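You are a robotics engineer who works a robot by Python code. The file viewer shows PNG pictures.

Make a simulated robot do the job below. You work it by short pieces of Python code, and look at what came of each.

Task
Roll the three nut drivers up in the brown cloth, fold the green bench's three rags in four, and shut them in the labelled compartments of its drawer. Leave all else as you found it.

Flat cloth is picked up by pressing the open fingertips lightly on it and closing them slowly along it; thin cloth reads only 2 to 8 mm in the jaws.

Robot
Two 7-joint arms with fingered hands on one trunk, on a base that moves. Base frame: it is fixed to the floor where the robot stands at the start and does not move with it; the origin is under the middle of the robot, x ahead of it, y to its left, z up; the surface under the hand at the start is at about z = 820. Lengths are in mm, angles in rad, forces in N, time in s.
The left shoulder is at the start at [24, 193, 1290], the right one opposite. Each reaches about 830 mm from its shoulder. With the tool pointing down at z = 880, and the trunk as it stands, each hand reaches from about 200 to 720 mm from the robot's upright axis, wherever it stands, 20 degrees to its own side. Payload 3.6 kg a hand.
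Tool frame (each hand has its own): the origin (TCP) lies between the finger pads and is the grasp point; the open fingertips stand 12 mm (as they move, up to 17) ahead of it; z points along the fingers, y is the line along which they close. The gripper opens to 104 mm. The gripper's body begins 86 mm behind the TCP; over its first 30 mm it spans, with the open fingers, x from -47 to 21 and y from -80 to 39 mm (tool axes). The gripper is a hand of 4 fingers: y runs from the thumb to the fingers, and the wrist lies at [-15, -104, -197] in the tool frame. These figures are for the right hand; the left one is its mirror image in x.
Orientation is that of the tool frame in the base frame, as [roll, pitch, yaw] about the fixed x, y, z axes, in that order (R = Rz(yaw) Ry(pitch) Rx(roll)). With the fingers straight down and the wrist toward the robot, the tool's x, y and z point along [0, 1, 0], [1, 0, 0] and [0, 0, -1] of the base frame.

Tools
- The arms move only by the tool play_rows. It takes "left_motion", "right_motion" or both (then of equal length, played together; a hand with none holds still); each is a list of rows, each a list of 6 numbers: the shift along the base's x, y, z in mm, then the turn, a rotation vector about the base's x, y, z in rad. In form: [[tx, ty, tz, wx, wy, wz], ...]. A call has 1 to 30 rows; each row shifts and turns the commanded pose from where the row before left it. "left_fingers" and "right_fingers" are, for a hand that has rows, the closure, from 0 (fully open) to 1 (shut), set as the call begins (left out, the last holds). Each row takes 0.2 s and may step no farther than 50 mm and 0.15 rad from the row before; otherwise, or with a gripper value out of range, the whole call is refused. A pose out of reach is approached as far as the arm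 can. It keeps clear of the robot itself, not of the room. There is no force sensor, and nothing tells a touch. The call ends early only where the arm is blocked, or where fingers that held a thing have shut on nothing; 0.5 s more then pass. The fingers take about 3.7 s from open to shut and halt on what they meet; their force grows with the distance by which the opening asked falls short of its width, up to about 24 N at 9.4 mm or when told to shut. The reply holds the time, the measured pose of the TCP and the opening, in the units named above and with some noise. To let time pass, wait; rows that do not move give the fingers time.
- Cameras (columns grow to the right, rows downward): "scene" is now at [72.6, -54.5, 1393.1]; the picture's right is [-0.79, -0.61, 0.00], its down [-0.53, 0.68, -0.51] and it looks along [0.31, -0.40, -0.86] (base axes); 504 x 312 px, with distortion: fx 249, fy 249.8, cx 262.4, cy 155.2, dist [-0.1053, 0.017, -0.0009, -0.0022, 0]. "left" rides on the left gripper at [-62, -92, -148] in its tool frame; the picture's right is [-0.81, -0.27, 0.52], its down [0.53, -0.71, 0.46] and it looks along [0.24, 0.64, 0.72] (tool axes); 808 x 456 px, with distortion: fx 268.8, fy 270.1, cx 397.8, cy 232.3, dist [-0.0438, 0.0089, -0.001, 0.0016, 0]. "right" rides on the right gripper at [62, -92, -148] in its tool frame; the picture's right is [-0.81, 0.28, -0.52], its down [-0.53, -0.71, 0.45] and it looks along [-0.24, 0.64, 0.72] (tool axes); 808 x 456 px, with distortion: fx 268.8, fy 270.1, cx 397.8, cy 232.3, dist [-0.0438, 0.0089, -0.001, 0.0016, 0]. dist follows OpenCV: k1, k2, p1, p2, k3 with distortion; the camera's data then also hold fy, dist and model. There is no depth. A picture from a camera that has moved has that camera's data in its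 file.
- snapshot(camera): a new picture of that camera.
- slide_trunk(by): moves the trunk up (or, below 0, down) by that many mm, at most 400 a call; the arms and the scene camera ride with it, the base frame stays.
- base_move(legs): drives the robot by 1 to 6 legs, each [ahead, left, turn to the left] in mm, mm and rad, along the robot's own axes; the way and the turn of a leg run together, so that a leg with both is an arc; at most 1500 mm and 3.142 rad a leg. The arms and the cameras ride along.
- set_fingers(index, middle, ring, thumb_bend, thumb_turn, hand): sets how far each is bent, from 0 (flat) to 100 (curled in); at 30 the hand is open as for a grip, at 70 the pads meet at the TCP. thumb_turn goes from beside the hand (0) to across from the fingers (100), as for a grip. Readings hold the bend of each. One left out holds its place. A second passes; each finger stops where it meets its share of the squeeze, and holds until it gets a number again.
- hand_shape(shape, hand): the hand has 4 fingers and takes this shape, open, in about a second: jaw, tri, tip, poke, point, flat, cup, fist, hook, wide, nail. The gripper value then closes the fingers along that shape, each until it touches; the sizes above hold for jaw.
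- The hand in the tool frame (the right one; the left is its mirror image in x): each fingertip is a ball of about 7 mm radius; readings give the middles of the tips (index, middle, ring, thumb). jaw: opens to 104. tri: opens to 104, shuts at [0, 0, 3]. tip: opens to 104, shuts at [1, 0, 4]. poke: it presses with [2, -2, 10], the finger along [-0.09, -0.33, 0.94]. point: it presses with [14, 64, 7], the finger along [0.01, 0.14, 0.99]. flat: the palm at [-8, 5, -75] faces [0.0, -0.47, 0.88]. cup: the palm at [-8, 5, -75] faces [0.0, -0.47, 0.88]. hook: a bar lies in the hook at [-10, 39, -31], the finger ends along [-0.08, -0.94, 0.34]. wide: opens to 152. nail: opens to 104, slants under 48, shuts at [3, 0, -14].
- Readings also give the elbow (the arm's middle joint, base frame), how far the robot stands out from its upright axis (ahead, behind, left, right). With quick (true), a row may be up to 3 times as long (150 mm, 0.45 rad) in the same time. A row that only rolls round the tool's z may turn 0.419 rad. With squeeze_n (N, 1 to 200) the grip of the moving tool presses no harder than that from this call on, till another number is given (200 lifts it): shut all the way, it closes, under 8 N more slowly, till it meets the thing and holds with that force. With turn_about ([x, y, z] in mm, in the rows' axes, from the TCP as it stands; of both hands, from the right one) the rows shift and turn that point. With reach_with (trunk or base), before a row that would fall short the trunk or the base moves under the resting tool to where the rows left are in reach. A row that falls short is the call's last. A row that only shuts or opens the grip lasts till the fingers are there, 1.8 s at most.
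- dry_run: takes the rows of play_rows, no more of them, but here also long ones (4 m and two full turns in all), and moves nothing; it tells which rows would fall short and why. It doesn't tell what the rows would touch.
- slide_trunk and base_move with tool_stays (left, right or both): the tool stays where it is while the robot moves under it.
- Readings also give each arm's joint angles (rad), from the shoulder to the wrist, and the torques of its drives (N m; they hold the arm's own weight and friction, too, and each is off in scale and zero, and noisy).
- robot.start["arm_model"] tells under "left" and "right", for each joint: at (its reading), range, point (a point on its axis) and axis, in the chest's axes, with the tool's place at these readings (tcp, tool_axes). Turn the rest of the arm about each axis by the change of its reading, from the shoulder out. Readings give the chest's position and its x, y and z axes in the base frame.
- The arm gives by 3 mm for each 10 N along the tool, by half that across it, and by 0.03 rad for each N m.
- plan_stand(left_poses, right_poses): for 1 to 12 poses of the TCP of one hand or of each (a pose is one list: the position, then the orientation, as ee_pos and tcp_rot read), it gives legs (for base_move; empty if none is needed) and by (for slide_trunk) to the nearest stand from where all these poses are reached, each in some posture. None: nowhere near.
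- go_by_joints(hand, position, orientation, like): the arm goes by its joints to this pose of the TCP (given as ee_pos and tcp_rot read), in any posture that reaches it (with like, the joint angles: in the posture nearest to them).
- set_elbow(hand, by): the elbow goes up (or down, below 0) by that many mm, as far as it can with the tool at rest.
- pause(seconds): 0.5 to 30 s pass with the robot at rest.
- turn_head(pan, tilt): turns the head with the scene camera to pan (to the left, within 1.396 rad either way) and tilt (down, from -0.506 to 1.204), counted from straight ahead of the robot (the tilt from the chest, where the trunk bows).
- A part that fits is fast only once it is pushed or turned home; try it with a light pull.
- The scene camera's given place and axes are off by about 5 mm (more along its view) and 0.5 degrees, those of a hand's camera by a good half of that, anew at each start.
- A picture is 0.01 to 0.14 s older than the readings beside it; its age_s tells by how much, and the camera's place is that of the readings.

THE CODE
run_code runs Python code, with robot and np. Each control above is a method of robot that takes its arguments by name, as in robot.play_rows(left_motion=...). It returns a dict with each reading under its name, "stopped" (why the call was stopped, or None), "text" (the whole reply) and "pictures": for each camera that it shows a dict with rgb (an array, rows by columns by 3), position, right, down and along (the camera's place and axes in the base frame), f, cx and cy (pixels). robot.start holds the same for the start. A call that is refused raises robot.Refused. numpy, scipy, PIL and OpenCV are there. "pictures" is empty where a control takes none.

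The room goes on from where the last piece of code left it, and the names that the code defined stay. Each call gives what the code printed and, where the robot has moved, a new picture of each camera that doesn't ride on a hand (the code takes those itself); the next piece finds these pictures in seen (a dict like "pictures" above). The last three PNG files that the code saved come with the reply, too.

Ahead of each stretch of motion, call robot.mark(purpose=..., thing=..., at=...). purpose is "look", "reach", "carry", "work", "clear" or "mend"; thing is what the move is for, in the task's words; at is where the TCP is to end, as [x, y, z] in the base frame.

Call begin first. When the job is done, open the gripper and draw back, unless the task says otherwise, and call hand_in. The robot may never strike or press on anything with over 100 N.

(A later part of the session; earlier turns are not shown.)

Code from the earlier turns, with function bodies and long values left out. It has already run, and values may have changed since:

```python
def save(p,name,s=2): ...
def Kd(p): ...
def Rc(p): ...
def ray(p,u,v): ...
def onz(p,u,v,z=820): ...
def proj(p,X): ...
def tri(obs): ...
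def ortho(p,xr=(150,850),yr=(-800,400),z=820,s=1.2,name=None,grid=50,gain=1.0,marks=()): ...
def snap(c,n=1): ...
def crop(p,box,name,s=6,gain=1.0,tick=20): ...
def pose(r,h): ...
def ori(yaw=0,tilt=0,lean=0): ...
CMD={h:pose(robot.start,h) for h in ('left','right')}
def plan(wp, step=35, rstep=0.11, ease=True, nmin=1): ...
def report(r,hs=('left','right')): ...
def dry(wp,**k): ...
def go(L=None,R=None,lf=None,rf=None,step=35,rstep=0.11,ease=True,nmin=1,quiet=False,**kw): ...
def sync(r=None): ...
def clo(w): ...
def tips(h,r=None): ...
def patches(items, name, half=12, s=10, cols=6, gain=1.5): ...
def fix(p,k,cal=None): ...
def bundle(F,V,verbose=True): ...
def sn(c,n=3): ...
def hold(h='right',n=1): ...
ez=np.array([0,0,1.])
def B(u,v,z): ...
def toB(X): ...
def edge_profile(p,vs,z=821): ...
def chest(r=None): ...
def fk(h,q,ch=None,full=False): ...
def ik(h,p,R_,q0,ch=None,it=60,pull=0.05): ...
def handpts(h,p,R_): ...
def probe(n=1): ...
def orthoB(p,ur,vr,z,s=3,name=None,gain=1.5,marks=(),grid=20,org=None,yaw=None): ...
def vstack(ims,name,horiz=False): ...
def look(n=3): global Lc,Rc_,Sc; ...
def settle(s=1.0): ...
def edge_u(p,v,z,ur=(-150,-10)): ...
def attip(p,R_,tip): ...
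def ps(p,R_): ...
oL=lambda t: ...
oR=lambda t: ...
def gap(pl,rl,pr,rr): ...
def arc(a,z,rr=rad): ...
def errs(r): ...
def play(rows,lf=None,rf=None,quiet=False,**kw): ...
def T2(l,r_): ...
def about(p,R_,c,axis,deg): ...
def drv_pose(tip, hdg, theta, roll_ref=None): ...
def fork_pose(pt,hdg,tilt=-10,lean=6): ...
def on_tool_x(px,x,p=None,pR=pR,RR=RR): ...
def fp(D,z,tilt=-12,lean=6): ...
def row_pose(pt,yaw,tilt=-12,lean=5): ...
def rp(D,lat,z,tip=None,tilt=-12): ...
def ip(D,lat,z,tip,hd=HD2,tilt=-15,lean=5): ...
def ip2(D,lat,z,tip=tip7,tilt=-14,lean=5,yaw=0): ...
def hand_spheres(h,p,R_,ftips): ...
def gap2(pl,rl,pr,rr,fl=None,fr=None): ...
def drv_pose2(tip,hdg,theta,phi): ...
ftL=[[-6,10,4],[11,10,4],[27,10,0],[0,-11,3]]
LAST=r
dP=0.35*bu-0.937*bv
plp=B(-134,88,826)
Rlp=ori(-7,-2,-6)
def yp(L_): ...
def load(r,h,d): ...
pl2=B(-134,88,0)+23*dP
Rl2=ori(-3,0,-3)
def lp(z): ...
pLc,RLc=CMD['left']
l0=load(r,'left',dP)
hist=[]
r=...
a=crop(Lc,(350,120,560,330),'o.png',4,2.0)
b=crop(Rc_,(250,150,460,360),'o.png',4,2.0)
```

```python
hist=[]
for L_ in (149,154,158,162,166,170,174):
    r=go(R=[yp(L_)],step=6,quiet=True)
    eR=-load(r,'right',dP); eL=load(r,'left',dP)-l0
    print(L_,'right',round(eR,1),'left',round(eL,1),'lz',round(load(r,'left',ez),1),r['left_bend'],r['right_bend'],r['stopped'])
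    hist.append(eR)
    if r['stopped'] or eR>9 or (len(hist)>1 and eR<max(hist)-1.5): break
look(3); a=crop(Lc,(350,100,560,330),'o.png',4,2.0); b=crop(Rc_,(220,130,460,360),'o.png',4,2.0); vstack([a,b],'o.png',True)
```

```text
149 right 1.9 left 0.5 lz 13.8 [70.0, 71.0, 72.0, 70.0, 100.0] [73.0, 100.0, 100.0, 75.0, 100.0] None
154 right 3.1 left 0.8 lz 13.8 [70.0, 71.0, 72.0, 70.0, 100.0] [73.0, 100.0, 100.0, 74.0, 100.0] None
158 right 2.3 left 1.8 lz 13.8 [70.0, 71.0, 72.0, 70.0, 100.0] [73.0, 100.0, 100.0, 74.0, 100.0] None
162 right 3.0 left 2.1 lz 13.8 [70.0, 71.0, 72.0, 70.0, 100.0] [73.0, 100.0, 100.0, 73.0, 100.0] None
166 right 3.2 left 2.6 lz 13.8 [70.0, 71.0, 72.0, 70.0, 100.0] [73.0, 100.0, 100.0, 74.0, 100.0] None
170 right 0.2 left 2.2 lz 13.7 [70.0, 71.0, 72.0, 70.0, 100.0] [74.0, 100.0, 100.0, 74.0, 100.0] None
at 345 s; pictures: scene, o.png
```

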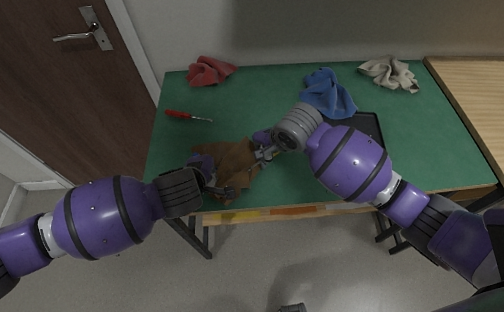

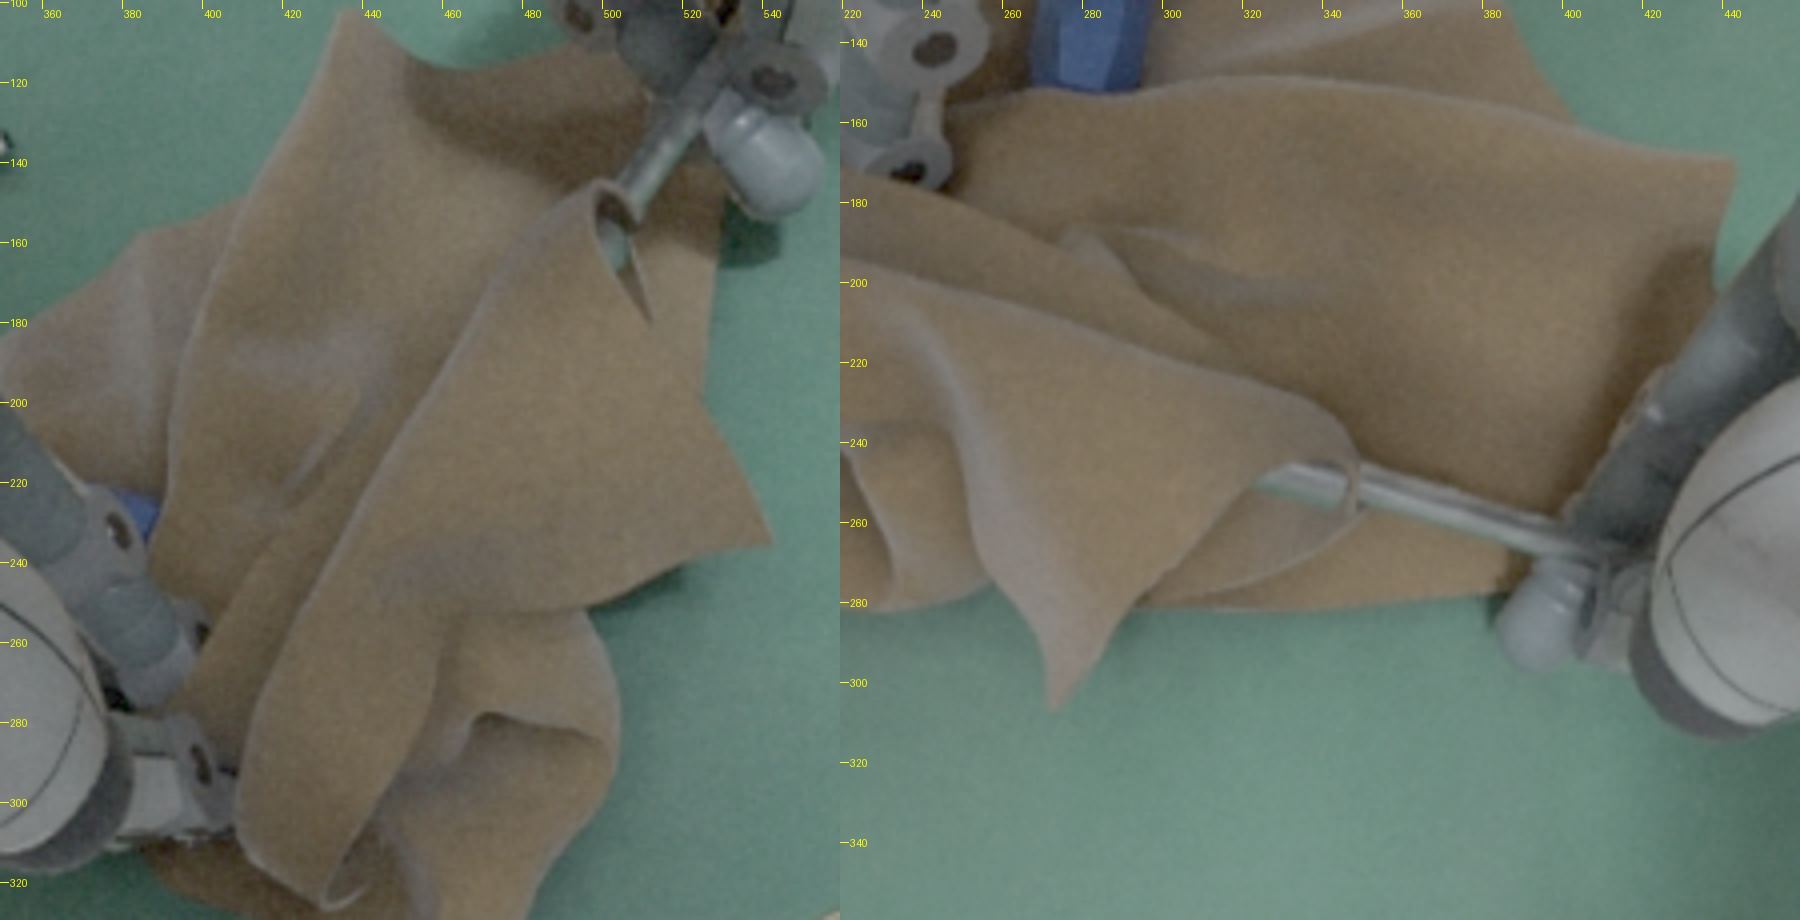

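```python
hist=[]
for L_ in (177,183,188,192,196,200):
    r=go(R=[yp(L_)],step=7,quiet=True)
    eR=-load(r,'right',dP); eL=load(r,'left',dP)-l0
    print(L_,'right',round(eR,1),'left',round(eL,1),'lz',round(load(r,'left',ez),1),r['left_bend'],r['right_bend'],r['stopped'])
    hist.append(eR)
    if r['stopped'] or eR>8 or (len(hist)>1 and eR<max(hist)-1.5): break
look(3); a=crop(Lc,(380,60,590,290),'o.png',4,2.0); b=crop(Rc_,(220,130,460,360),'o.png',4,2.0); vstack([a,b],'o.png',True)
```

```text
177 right -0.4 left 2.0 lz 13.6 [70.0, 71.0, 72.0, 70.0, 100.0] [74.0, 100.0, 100.0, 74.0, 100.0] None
183 right 0.5 left 2.0 lz 13.6 [70.0, 71.0, 72.0, 70.0, 100.0] [74.0, 100.0, 100.0, 74.0, 100.0] None
188 right 0.9 left 2.1 lz 13.6 [70.0, 71.0, 72.0, 70.0, 100.0] [74.0, 100.0, 100.0, 74.0, 100.0] None
192 right 0.7 left 2.0 lz 13.6 [70.0, 71.0, 72.0, 70.0, 100.0] [74.0, 100.0, 100.0, 74.0, 100.0] None
196 right 0.8 left 2.1 lz 13.6 [70.0, 71.0, 72.0, 70.0, 100.0] [74.0, 100.0, 100.0, 74.0, 100.0] None
200 right 0.7 left 2.0 lz 13.6 [70.0, 71.0, 72.0, 70.0, 100.0] [74.0, 100.0, 100.0, 74.0, 100.0] None
at 349 s; pictures: scene, o.png
```

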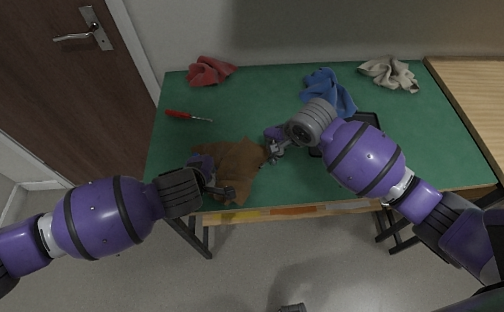

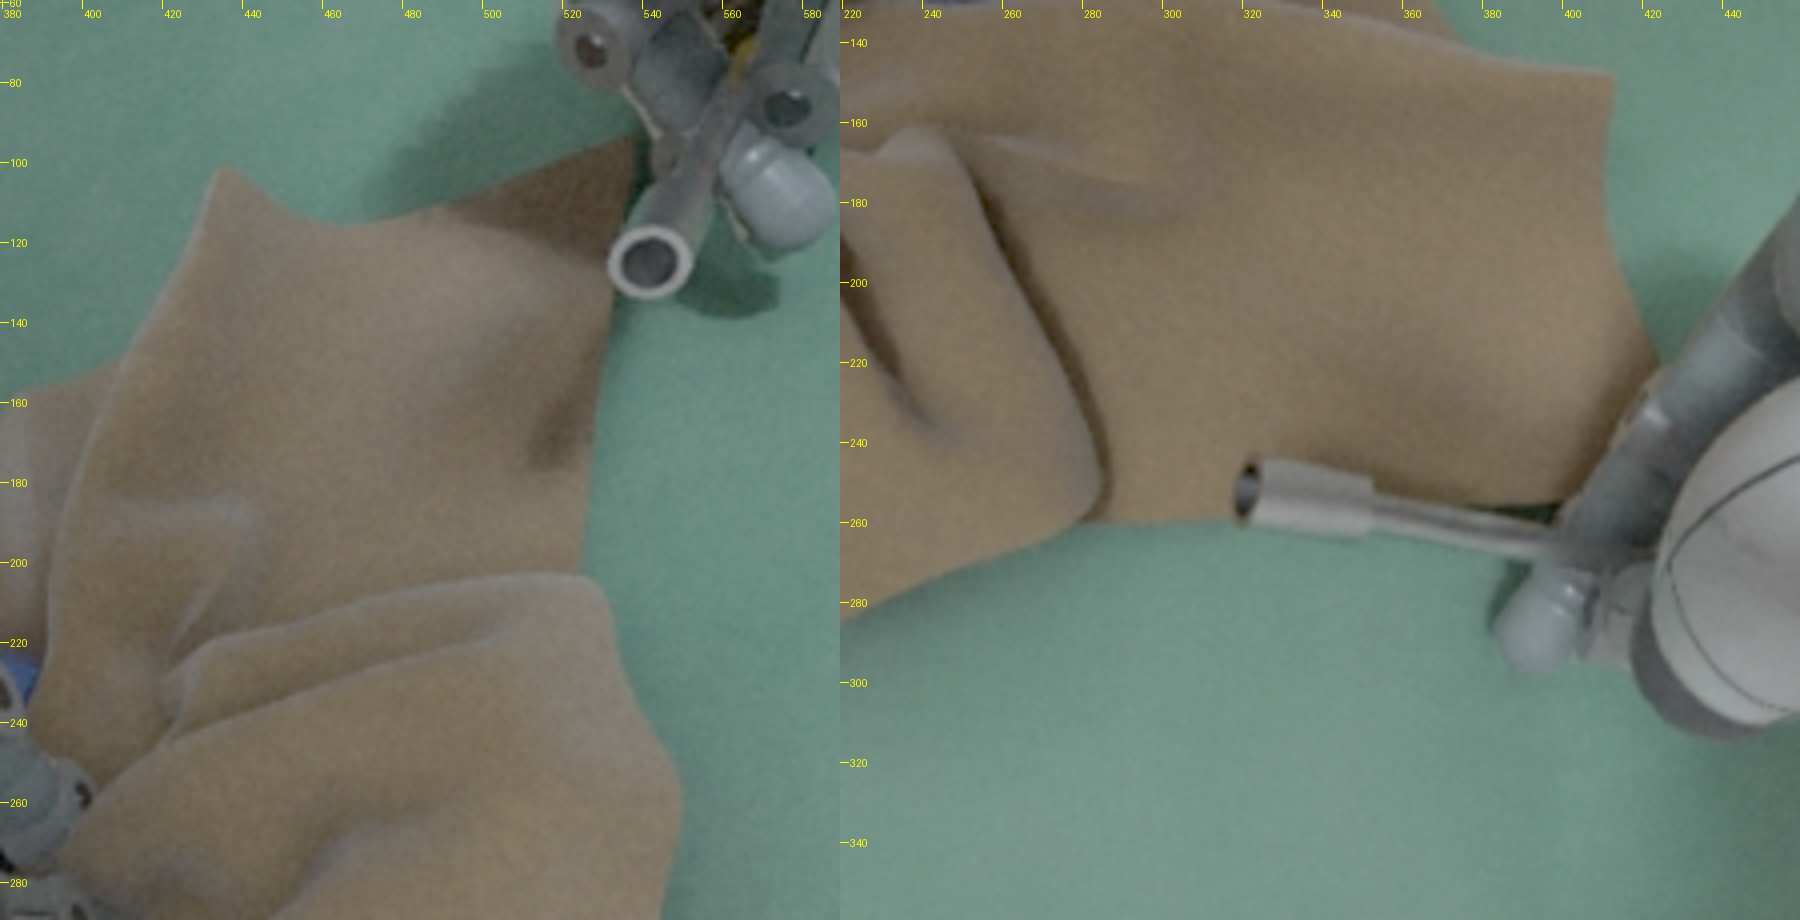

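```python
yt=T2((541.5,125),(321.5,252.5)); ys=T2((557,95),(395,265.5)); print(toB(yt[0]),yt[1],toB(ys[0]),ys[1])
yd=yt[0]-ys[0]; print(np.linalg.norm(yd)); yd/=np.linalg.norm(yd); print('butt',toB(yt[0]-163*yd),np.degrees(np.arcsin(yd[2])),np.degrees(np.arctan2(yd[1],yd[0])))
print(toB(CMD['right'][0]))
save(Rc_,'r.png',1); save(Lc,'l.png',1)
```

```text
[-105.14030713  -57.37690667  879.48780132] [0.7, 0.7] [-69.37943429 -87.22730284 860.73847386] [0.7, 0.7]
50.21377757247852
butt [  10.94381469 -154.27490581  818.62521492] 21.92484612386274 132.84749634669802
[-64.  -99.4 840. ]
at 349 s; pictures: r.png, l.png
```

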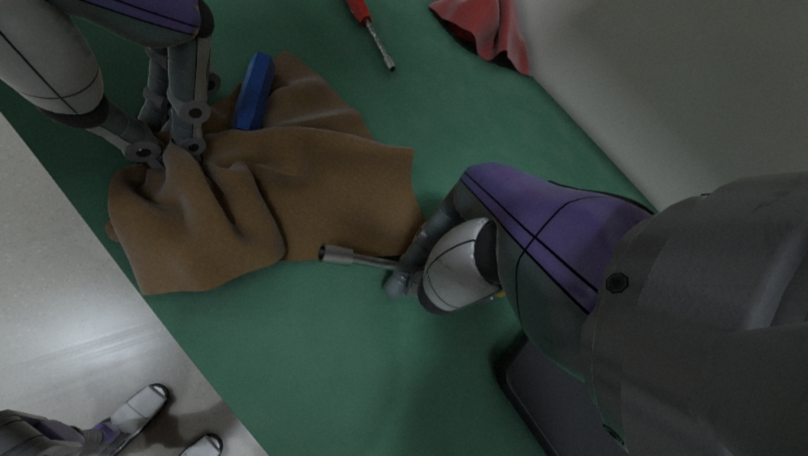

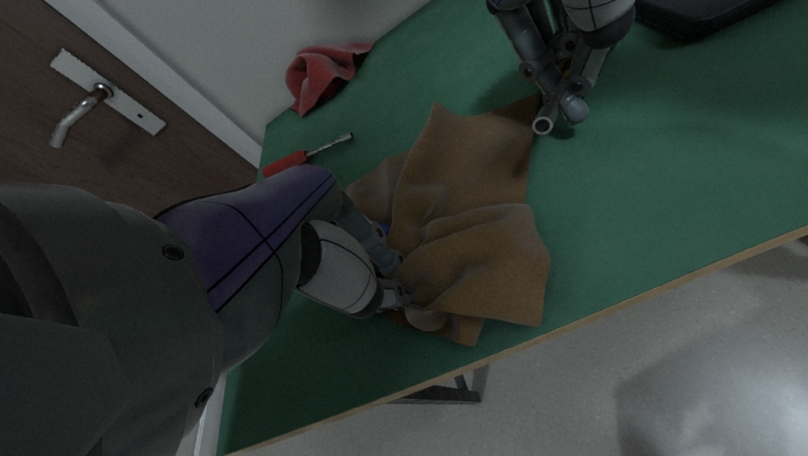

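```python
pe=B(132,-85,832); Re=ori(-14,2,6)
robot.mark(purpose='mend',thing='yellow nut driver (lay it aside, freed)',at=[float(x) for x in pe])
pLh=pLc+np.array([0,0,4])
r=go(L=[(pLh,RLc)]*3,R=[(B(10,-88,850),ori(0,6,6)),(B(120,-85,846),Re),(pe,Re)],step=25,rstep=0.1)
r=play(hold('right',2),rf=clo(36))
look(3); a=crop(Rc_,(250,130,560,400),'r.png',3,2.0); b=crop(Sc,(160,80,340,225),'s.png',6,1.6)
```

```text
left pos [373.3  67.4 839. ] err [ 0.3  0.2 -1.5] rerr [-0.  -0.4  0.1] w 0.0 bend [70.0, 71.0, 72.0, 70.0, 100.0] elbow [176.0, 367.0, 1094.0]
right pos [ 607.1 -112.9  832.3] err [-0.9  0.8  0.3] rerr [ 0.  -0.   0.2] w 0.0 bend [74.0, 100.0, 100.0, 74.0, 100.0] elbow [231.0, -211.0, 1075.0]
["left joints allow a turn about the tool's z of: [1.047, -1.92]", "right joints allow a turn about the tool's z of: [0.524, -0.873]"]
right pos [ 607.1 -111.3  834.8] err [-0.9  2.4  2.8] rerr [ 0.1 -0.4  0.3] w 36.1 bend [56.0, 93.0, 95.0, 54.0, 100.0] elbow [231.0, -211.0, 1075.0]
["right joints allow a turn about the tool's z of: [0.524, -0.873]"]
at 354 s; pictures: scene, r.png, s.png
```

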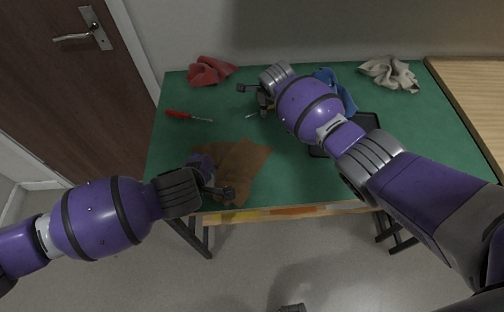

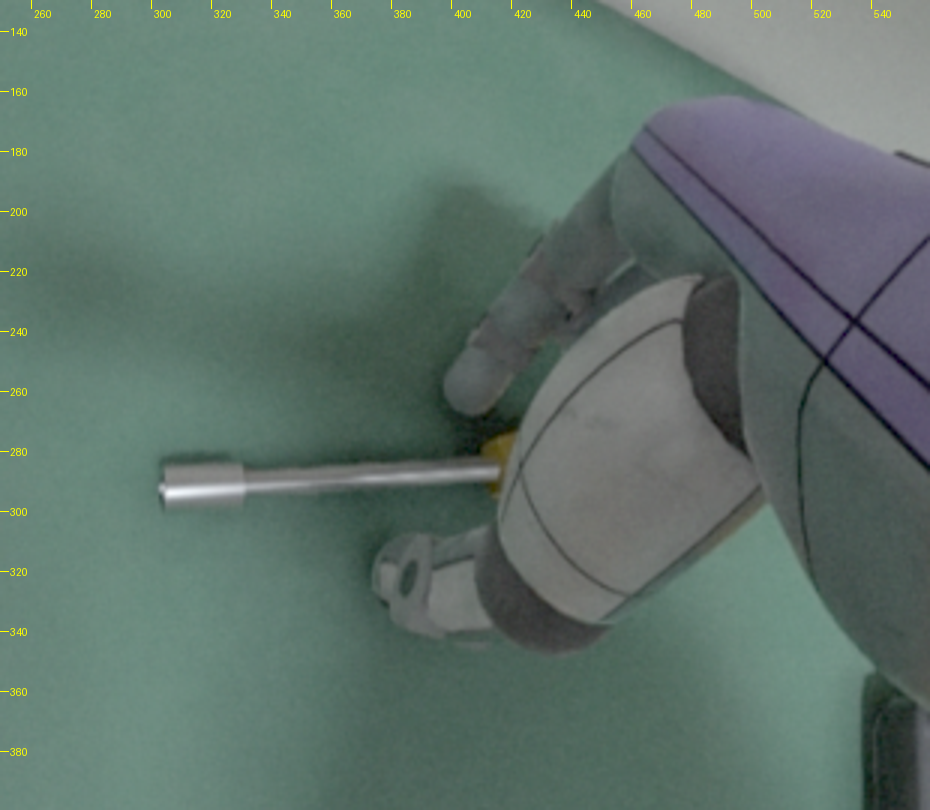

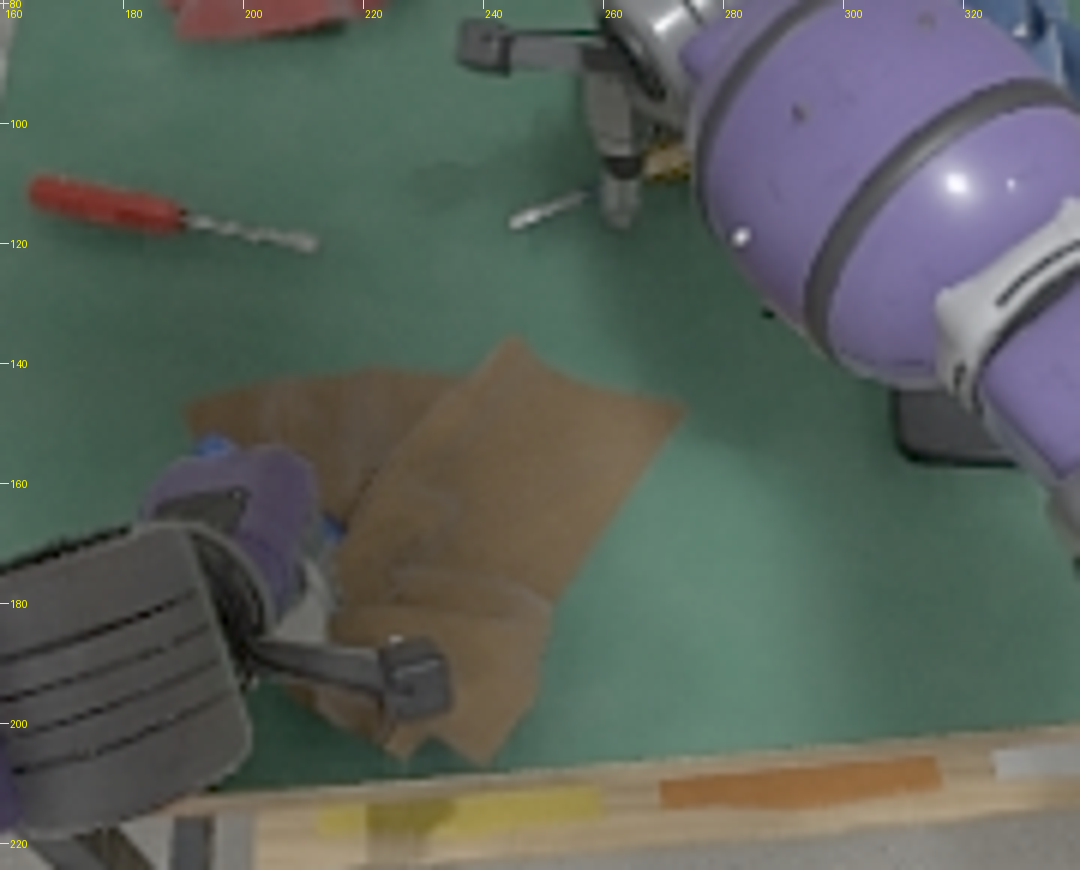

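```python
pR,RR=CMD['right']
hL=(B(-150,80,872),ori(-8,-28,-5)); hR=(B(-25,55,905),ori(112,-8,4))
print(gap2(*hL,*hR,ftL,LAST['right_fingertips']),gap2(*hL,B(-40,78,838),ori(120,0,0),ftL,LAST['right_fingertips']))
wR=[(pR+np.array([0,0,35]),RR),(B(50,-20,905),ori(50,-5,4)),hR]
d=dry({'left':[hL]*4,'right':wR+[(B(-40,78,838),ori(120,0,0))]})
```

```text
(np.float64(81.1), 12, 1) (np.float64(53.4), 11, 3)
dry 16 right hand would fall short: row 16 (row 16: the arm is stretched; short by 8.0 mm and 0.017 rad; the last pose is in reach with the trunk moved by -50.0 mm; with reach_with the robot looks for a place from which the rows are in reach)
left fingertips at the last pose, as now bent (base frame): [[352.0, 79.0, 869.0], [355.0, 97.0, 868.0], [354.0, 113.0, 868.0], [343.0, 88.0, 862.0]]
right fingertips at the last pose, as now bent (base frame): [[445.0, 92.0, 834.0], [466.0, 71.0, 885.0], [482.0, 77.0, 893.0], [470.0, 48.0, 836.0]]
at 354 s; pictures: scene
```

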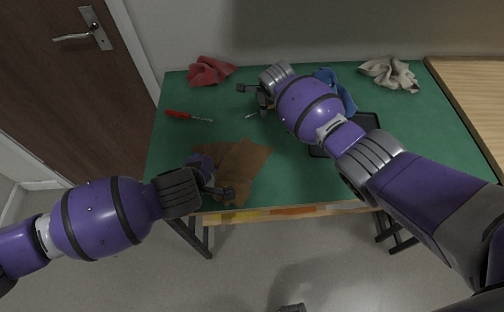

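```python
hR=(B(-30,50,900),ori(105,-10,-6)); wR=[(pR+np.array([0,0,35]),RR),(B(50,-20,905),ori(50,-5,0)),hR]
robot.mark(purpose='mend',thing='blue nut driver (caught in the brown cloth)',at=[float(x) for x in hR[0]])
r=go(L=[CMD['left'],(B(-137,72,858),ori(-6,-14,-4)),hL],R=wR,rf=clo(34),step=35,rstep=0.14)
look(3); a=crop(Lc,(280,100,620,380),'l.png',4,2.0); b=crop(Rc_,(250,130,600,420),'r.png',4,2.0)
```

```text
left pos [348.9  86.4 869.4] err [-0.4  0.6 -2.6] rerr [-0.2 -0.1  0.2] w 0.0 bend [70.0, 71.0, 72.0, 70.0, 100.0] elbow [106.0, 409.0, 1088.0]
right pos [463.6  41.1 899.8] err [-0.9  0.3 -0.2] rerr [-0.3  0.1  0. ] w 31.9 bend [56.0, 93.0, 95.0, 57.0, 100.0] elbow [241.0, -232.0, 1091.0]
["left joints allow a turn about the tool's z of: [5.411, -2.094]", "right joints allow a turn about the tool's z of: [2.793, -0.698]"]
at 359 s; pictures: scene, l.png, r.png
```

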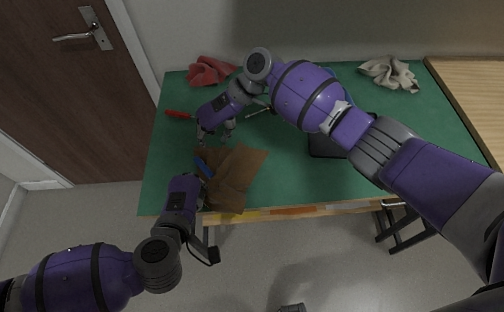

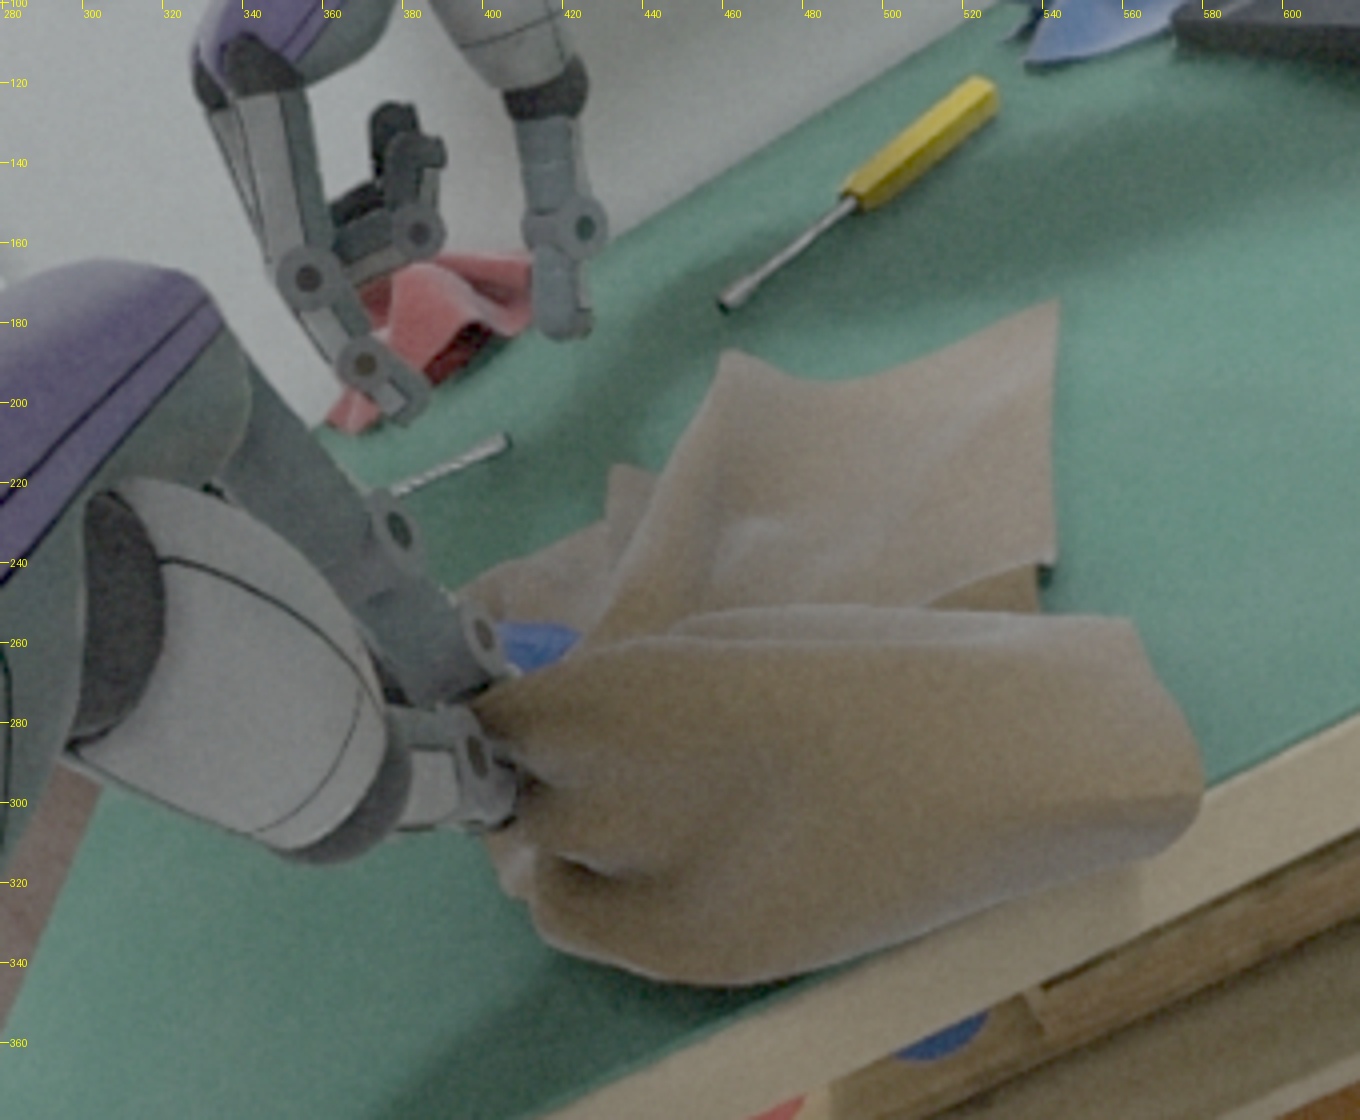

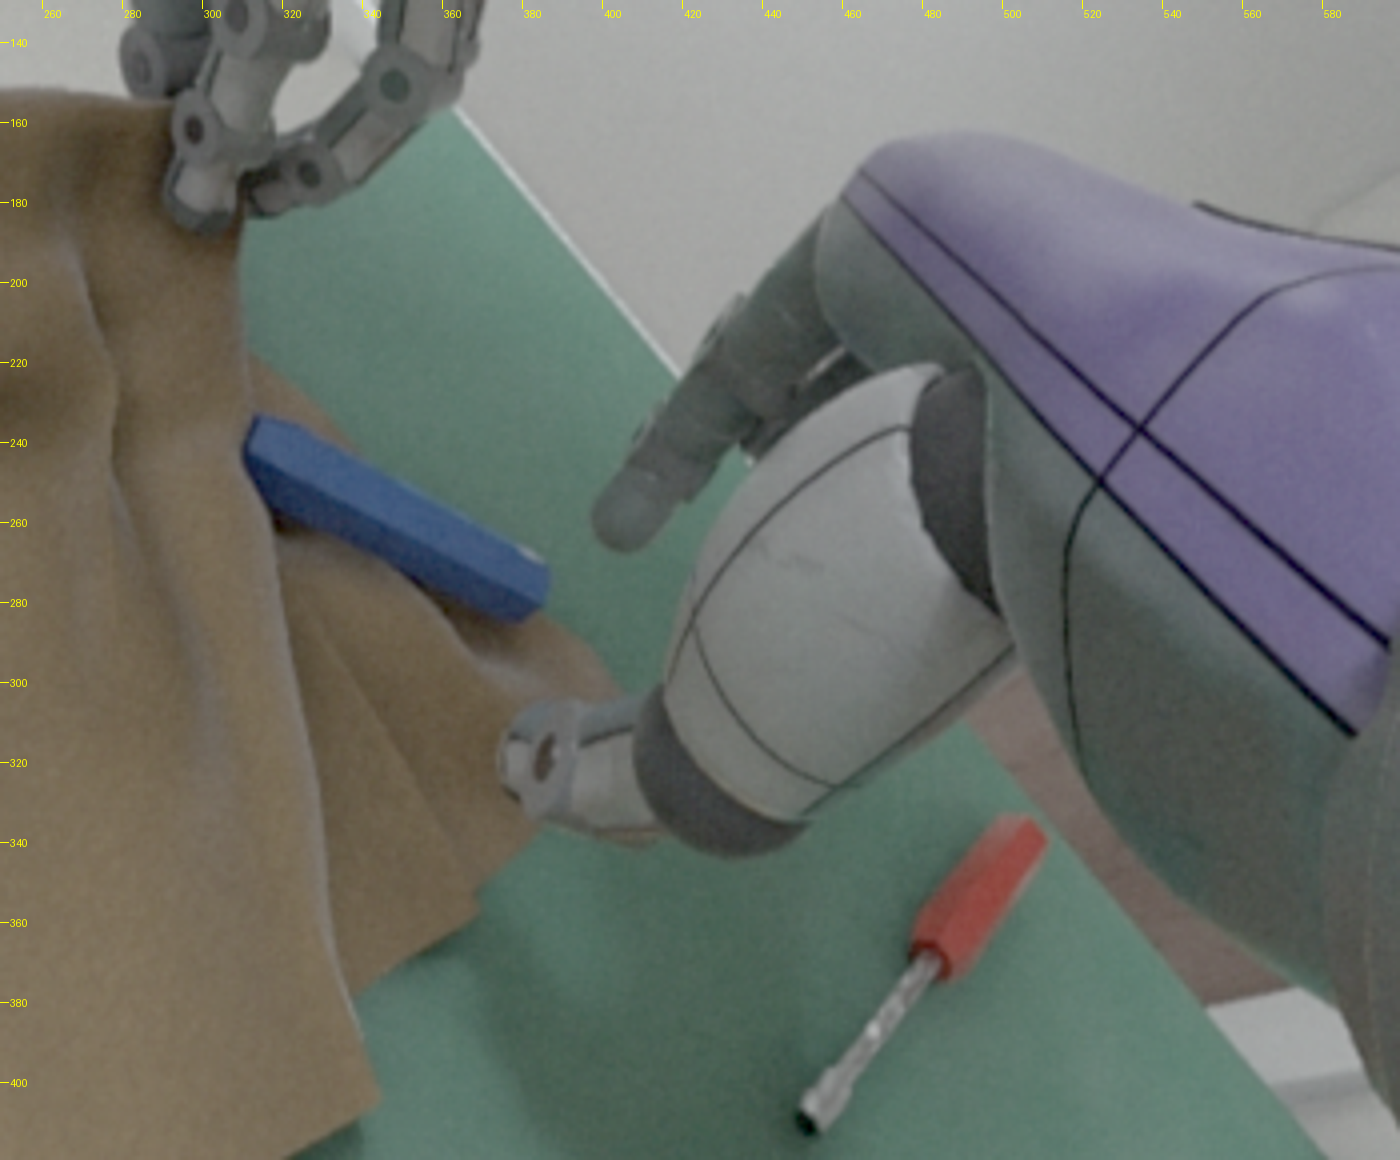

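```python
def blue_pts(p,box):
    im=p['rgb'].astype(float)[box[1]:box[3],box[0]:box[2]]
    m=(im[...,2]>1.5*im[...,0])&(im[...,2]>1.25*im[...,1])&(im[...,2]>25)
    yy,xx=np.nonzero(m); P=np.c_[xx+box[0],yy+box[1]].astype(float); c=P.mean(0); u=np.linalg.svd(P-c)[2][0]; t=(P-c)@u
    return c,c+u*t.min(),c+u*t.max()
cS=blue_pts(Sc,(180,145,225,190)); cR=blue_pts(Rc_,(300,225,395,295)); print(cS,cR)
for a in (1,2):
    for b in (1,2):
        X=tri([(Sc,*cS[a]),(Rc_,*cR[b])]); print(a,b,toB(X[0]).round(1),X[1])
crop(Sc,(170,125,280,225),'s.png',9,1.7)
```

```text
(array([202.84810127, 166.82911392]), array([194.23754076, 156.79613638]), array([210.90813222, 176.22061747])) (array([348.97056604, 258.84377358]), array([311.70384566, 238.1313422 ]), array([385.48044555, 279.13556117]))
1 1 [-84.1  74.8 872.4] [32.5, 32.5]
1 2 [-29.  116.7 826.8] [0.3, 0.3]
2 1 [-101.4   64.   841.7] [1.1, 1.1]
2 2 [-58.3  83.5 829.3] [33.6, 33.6]
at 359 s; pictures: s.png
```

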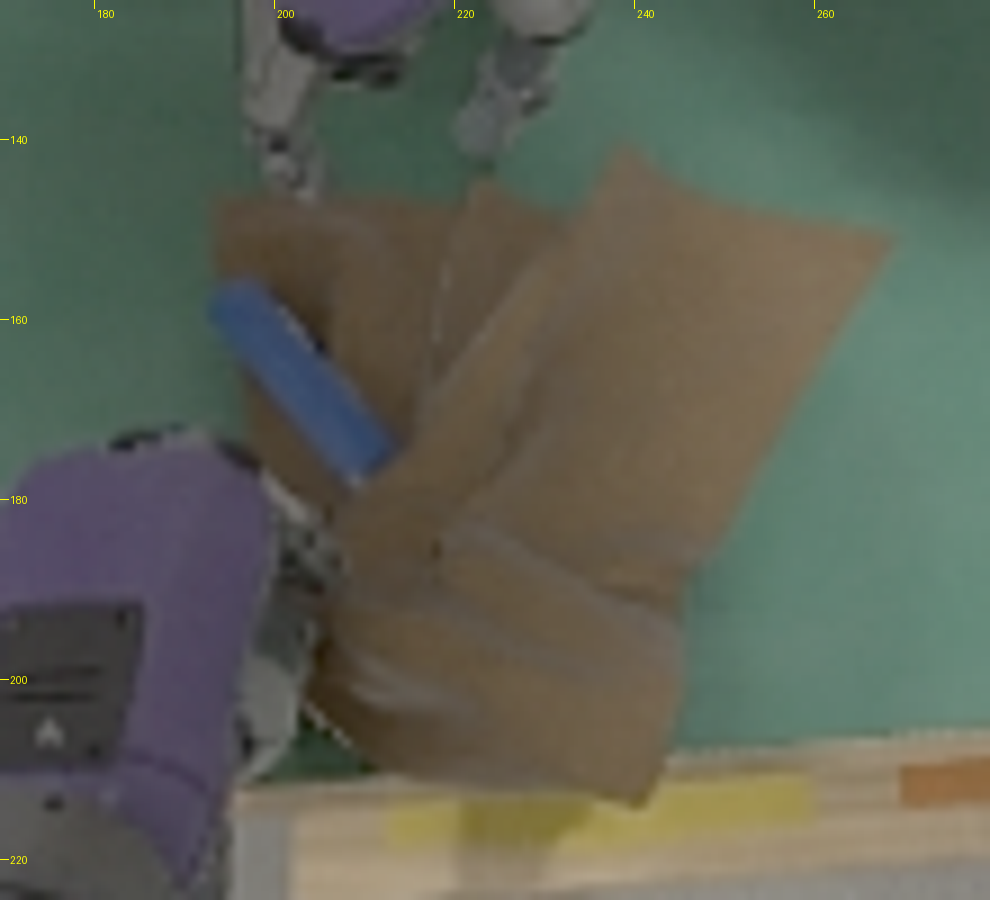

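```python
bb=B(-29,116.5,829); bj=B(-101,64,842.5); bd=(bj-bb)/np.linalg.norm(bj-bb)
G=bj-30*bd; Rb=ori(116,0,4); pg=G-np.array([0,0,1.5])-Rb.apply([0,0,3.5])
fo=LAST['right_fingertips']
print(toB(pg),gap2(*CMD['left'],pg,Rb,ftL,fo))
sw=[(B(-48,76,858),ori(92,-3,4)),(B(-32,36,876),ori(60,0,5)),(B(-50,-2,866),ori(30,6,6))]
hL2=(B(-145,88,868),ori(-2,-15,-5))
print([gap2(*hL2,*s,ftL,fo)[0] for s in sw])
d=dry({'right':[(pg+np.array([0,0,25]),Rb),(pg,Rb)]+sw})
```

```text
[-76.82920364  81.6097876  839.99771119] (np.float64(20.5), 11, 3)
[np.float64(52.2), np.float64(91.5), np.float64(81.0)]
dry 21 every row is in reach
right fingertips at the last pose, as now bent (base frame): [[458.0, 4.0, 860.0], [445.0, -18.0, 912.0], [452.0, -35.0, 919.0], [416.0, -20.0, 866.0]]
at 359 s; pictures: scene
```

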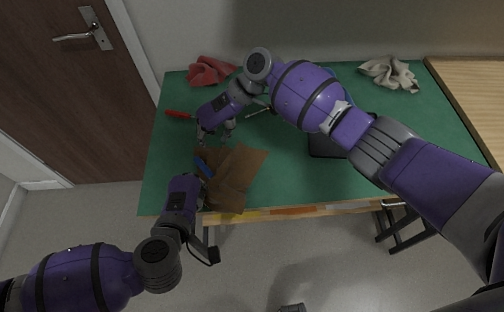

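```python
robot.mark(purpose='mend',thing='blue nut driver (grip its handle)',at=[float(x) for x in pg])
r=go(R=[(pg+np.array([4,0,28]),Rb),(pg,Rb)],step=18)
look(2); a=crop(Rc_,(320,200,480,350),'o.png',5,2.0)
r=play(hold('right',2),rf=1.0,squeeze_n=10); print(r['right_fingertips'])
look(2); b=crop(Rc_,(320,200,480,350),'o.png',5,2.0); vstack([a,b],'o.png',True)
```

```text
right pos [421.3  78.6 840.2] err [-0.8  0.5  0.2] rerr [-0.  -0.1 -0. ] w 31.9 bend [56.0, 93.0, 95.0, 57.0, 100.0] elbow [259.0, -156.0, 1114.0]
["right joints allow a turn about the tool's z of: [2.793, -0.175]"]
right pos [421.1  78.6 840.2] err [-1.   0.5  0.2] rerr [-0.  -0.1 -0. ] w 9.8 bend [65.0, 97.0, 99.0, 64.0, 100.0] elbow [259.0, -156.0, 1114.0]
["right joints allow a turn about the tool's z of: [2.793, -0.175]"]
[[0.5, 11.4, 5.5], [-8.2, -2.8, -54.0], [-25.0, -7.9, -61.2], [-0.4, -17.2, 3.1]]
at 362 s; pictures: scene, o.png
```

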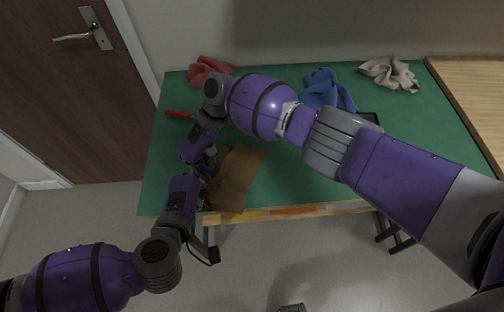

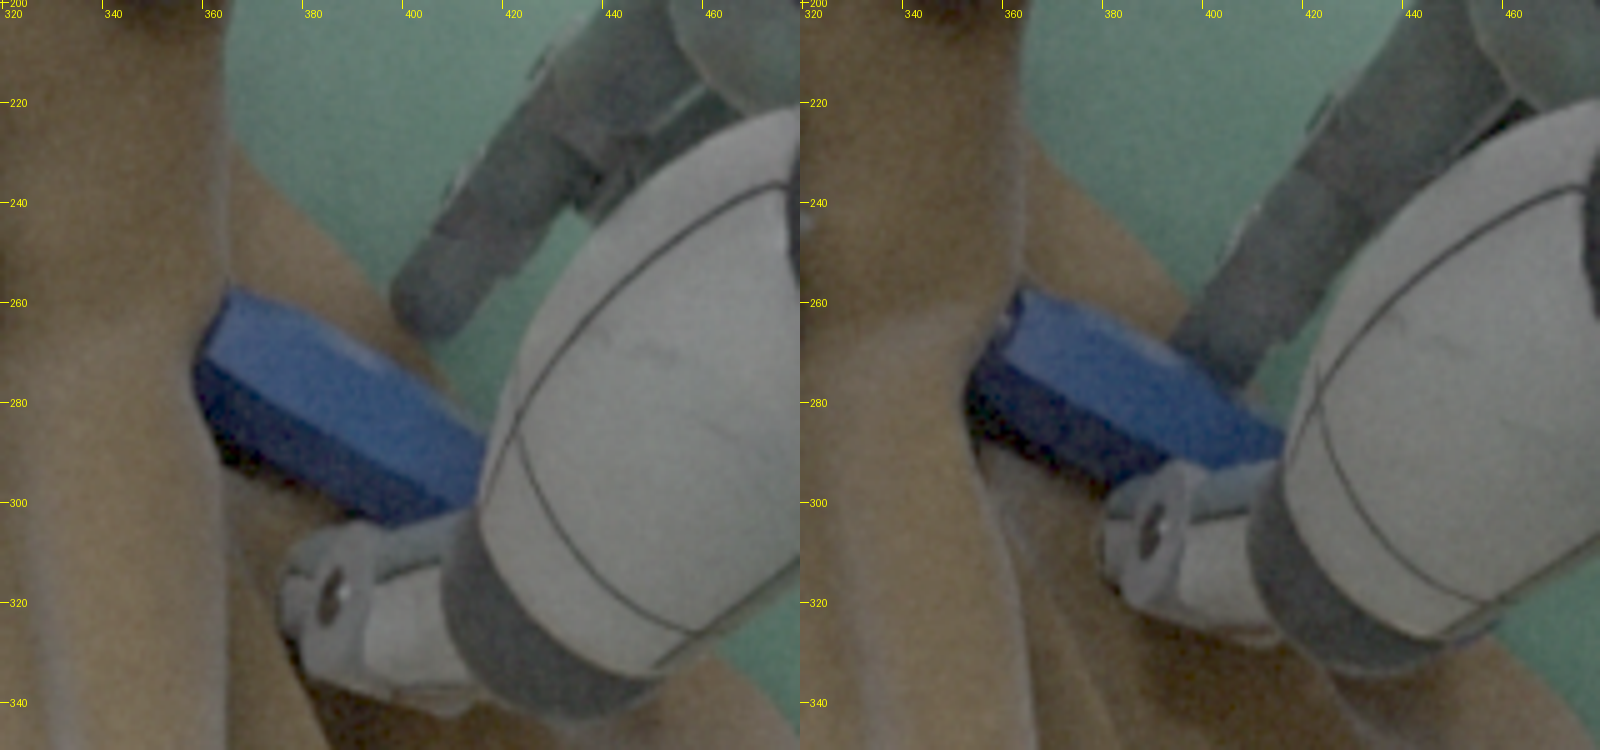

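```python
robot.mark(purpose='mend',thing='blue nut driver (swing it in line for the pull)',at=[float(x) for x in sw[-1][0]])
r=go(L=[CMD['left'],hL2,hL2],R=sw,step=12,rstep=0.1)
print(r['right_fingertips'])
look(3); a=crop(Lc,(330,100,620,360),'o.png',4,2.0); b=crop(Rc_,(230,120,480,380),'o.png',4,2.0); vstack([a,b],'o.png',True)
```

```text
left pos [355.   93.2 866.2] err [-0.3  0.1 -1.8] rerr [-0.  -0.4 -0.2] w 0.0 bend [69.0, 71.0, 72.0, 70.0, 100.0] elbow [130.0, 403.0, 1095.0]
right pos [437.7  -7.2 866.3] err [-0.4  1.   0.3] rerr [0.  0.2 0.2] w 1.7 bend [70.0, 100.0, 100.0, 68.0, 100.0] elbow [186.0, -290.0, 1055.0]
["left joints allow a turn about the tool's z of: [1.745, -1.571]", "right joints allow a turn about the tool's z of: [1.92, -1.745]"]
[[1.7, 3.6, 4.2], [-7.4, -2.5, -58.1], [-25.1, -5.2, -65.8], [1.1, -8.2, 2.5]]
at 367 s; pictures: scene
```

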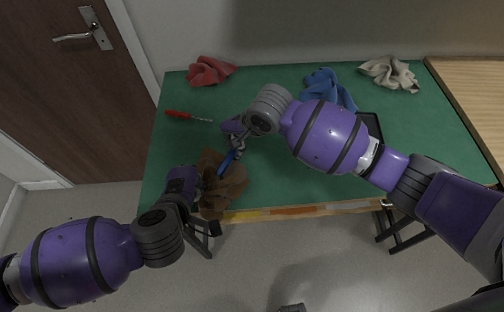

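```python
look(3); crop(Lc,(330,100,620,360),'l.png',4,2.0); crop(Rc_,(230,120,480,380),'r.png',4,2.0); crop(Sc,(170,110,290,235),'s.png',7,1.7)
```

```text
at 367 s; pictures: l.png, r.png, s.png
```

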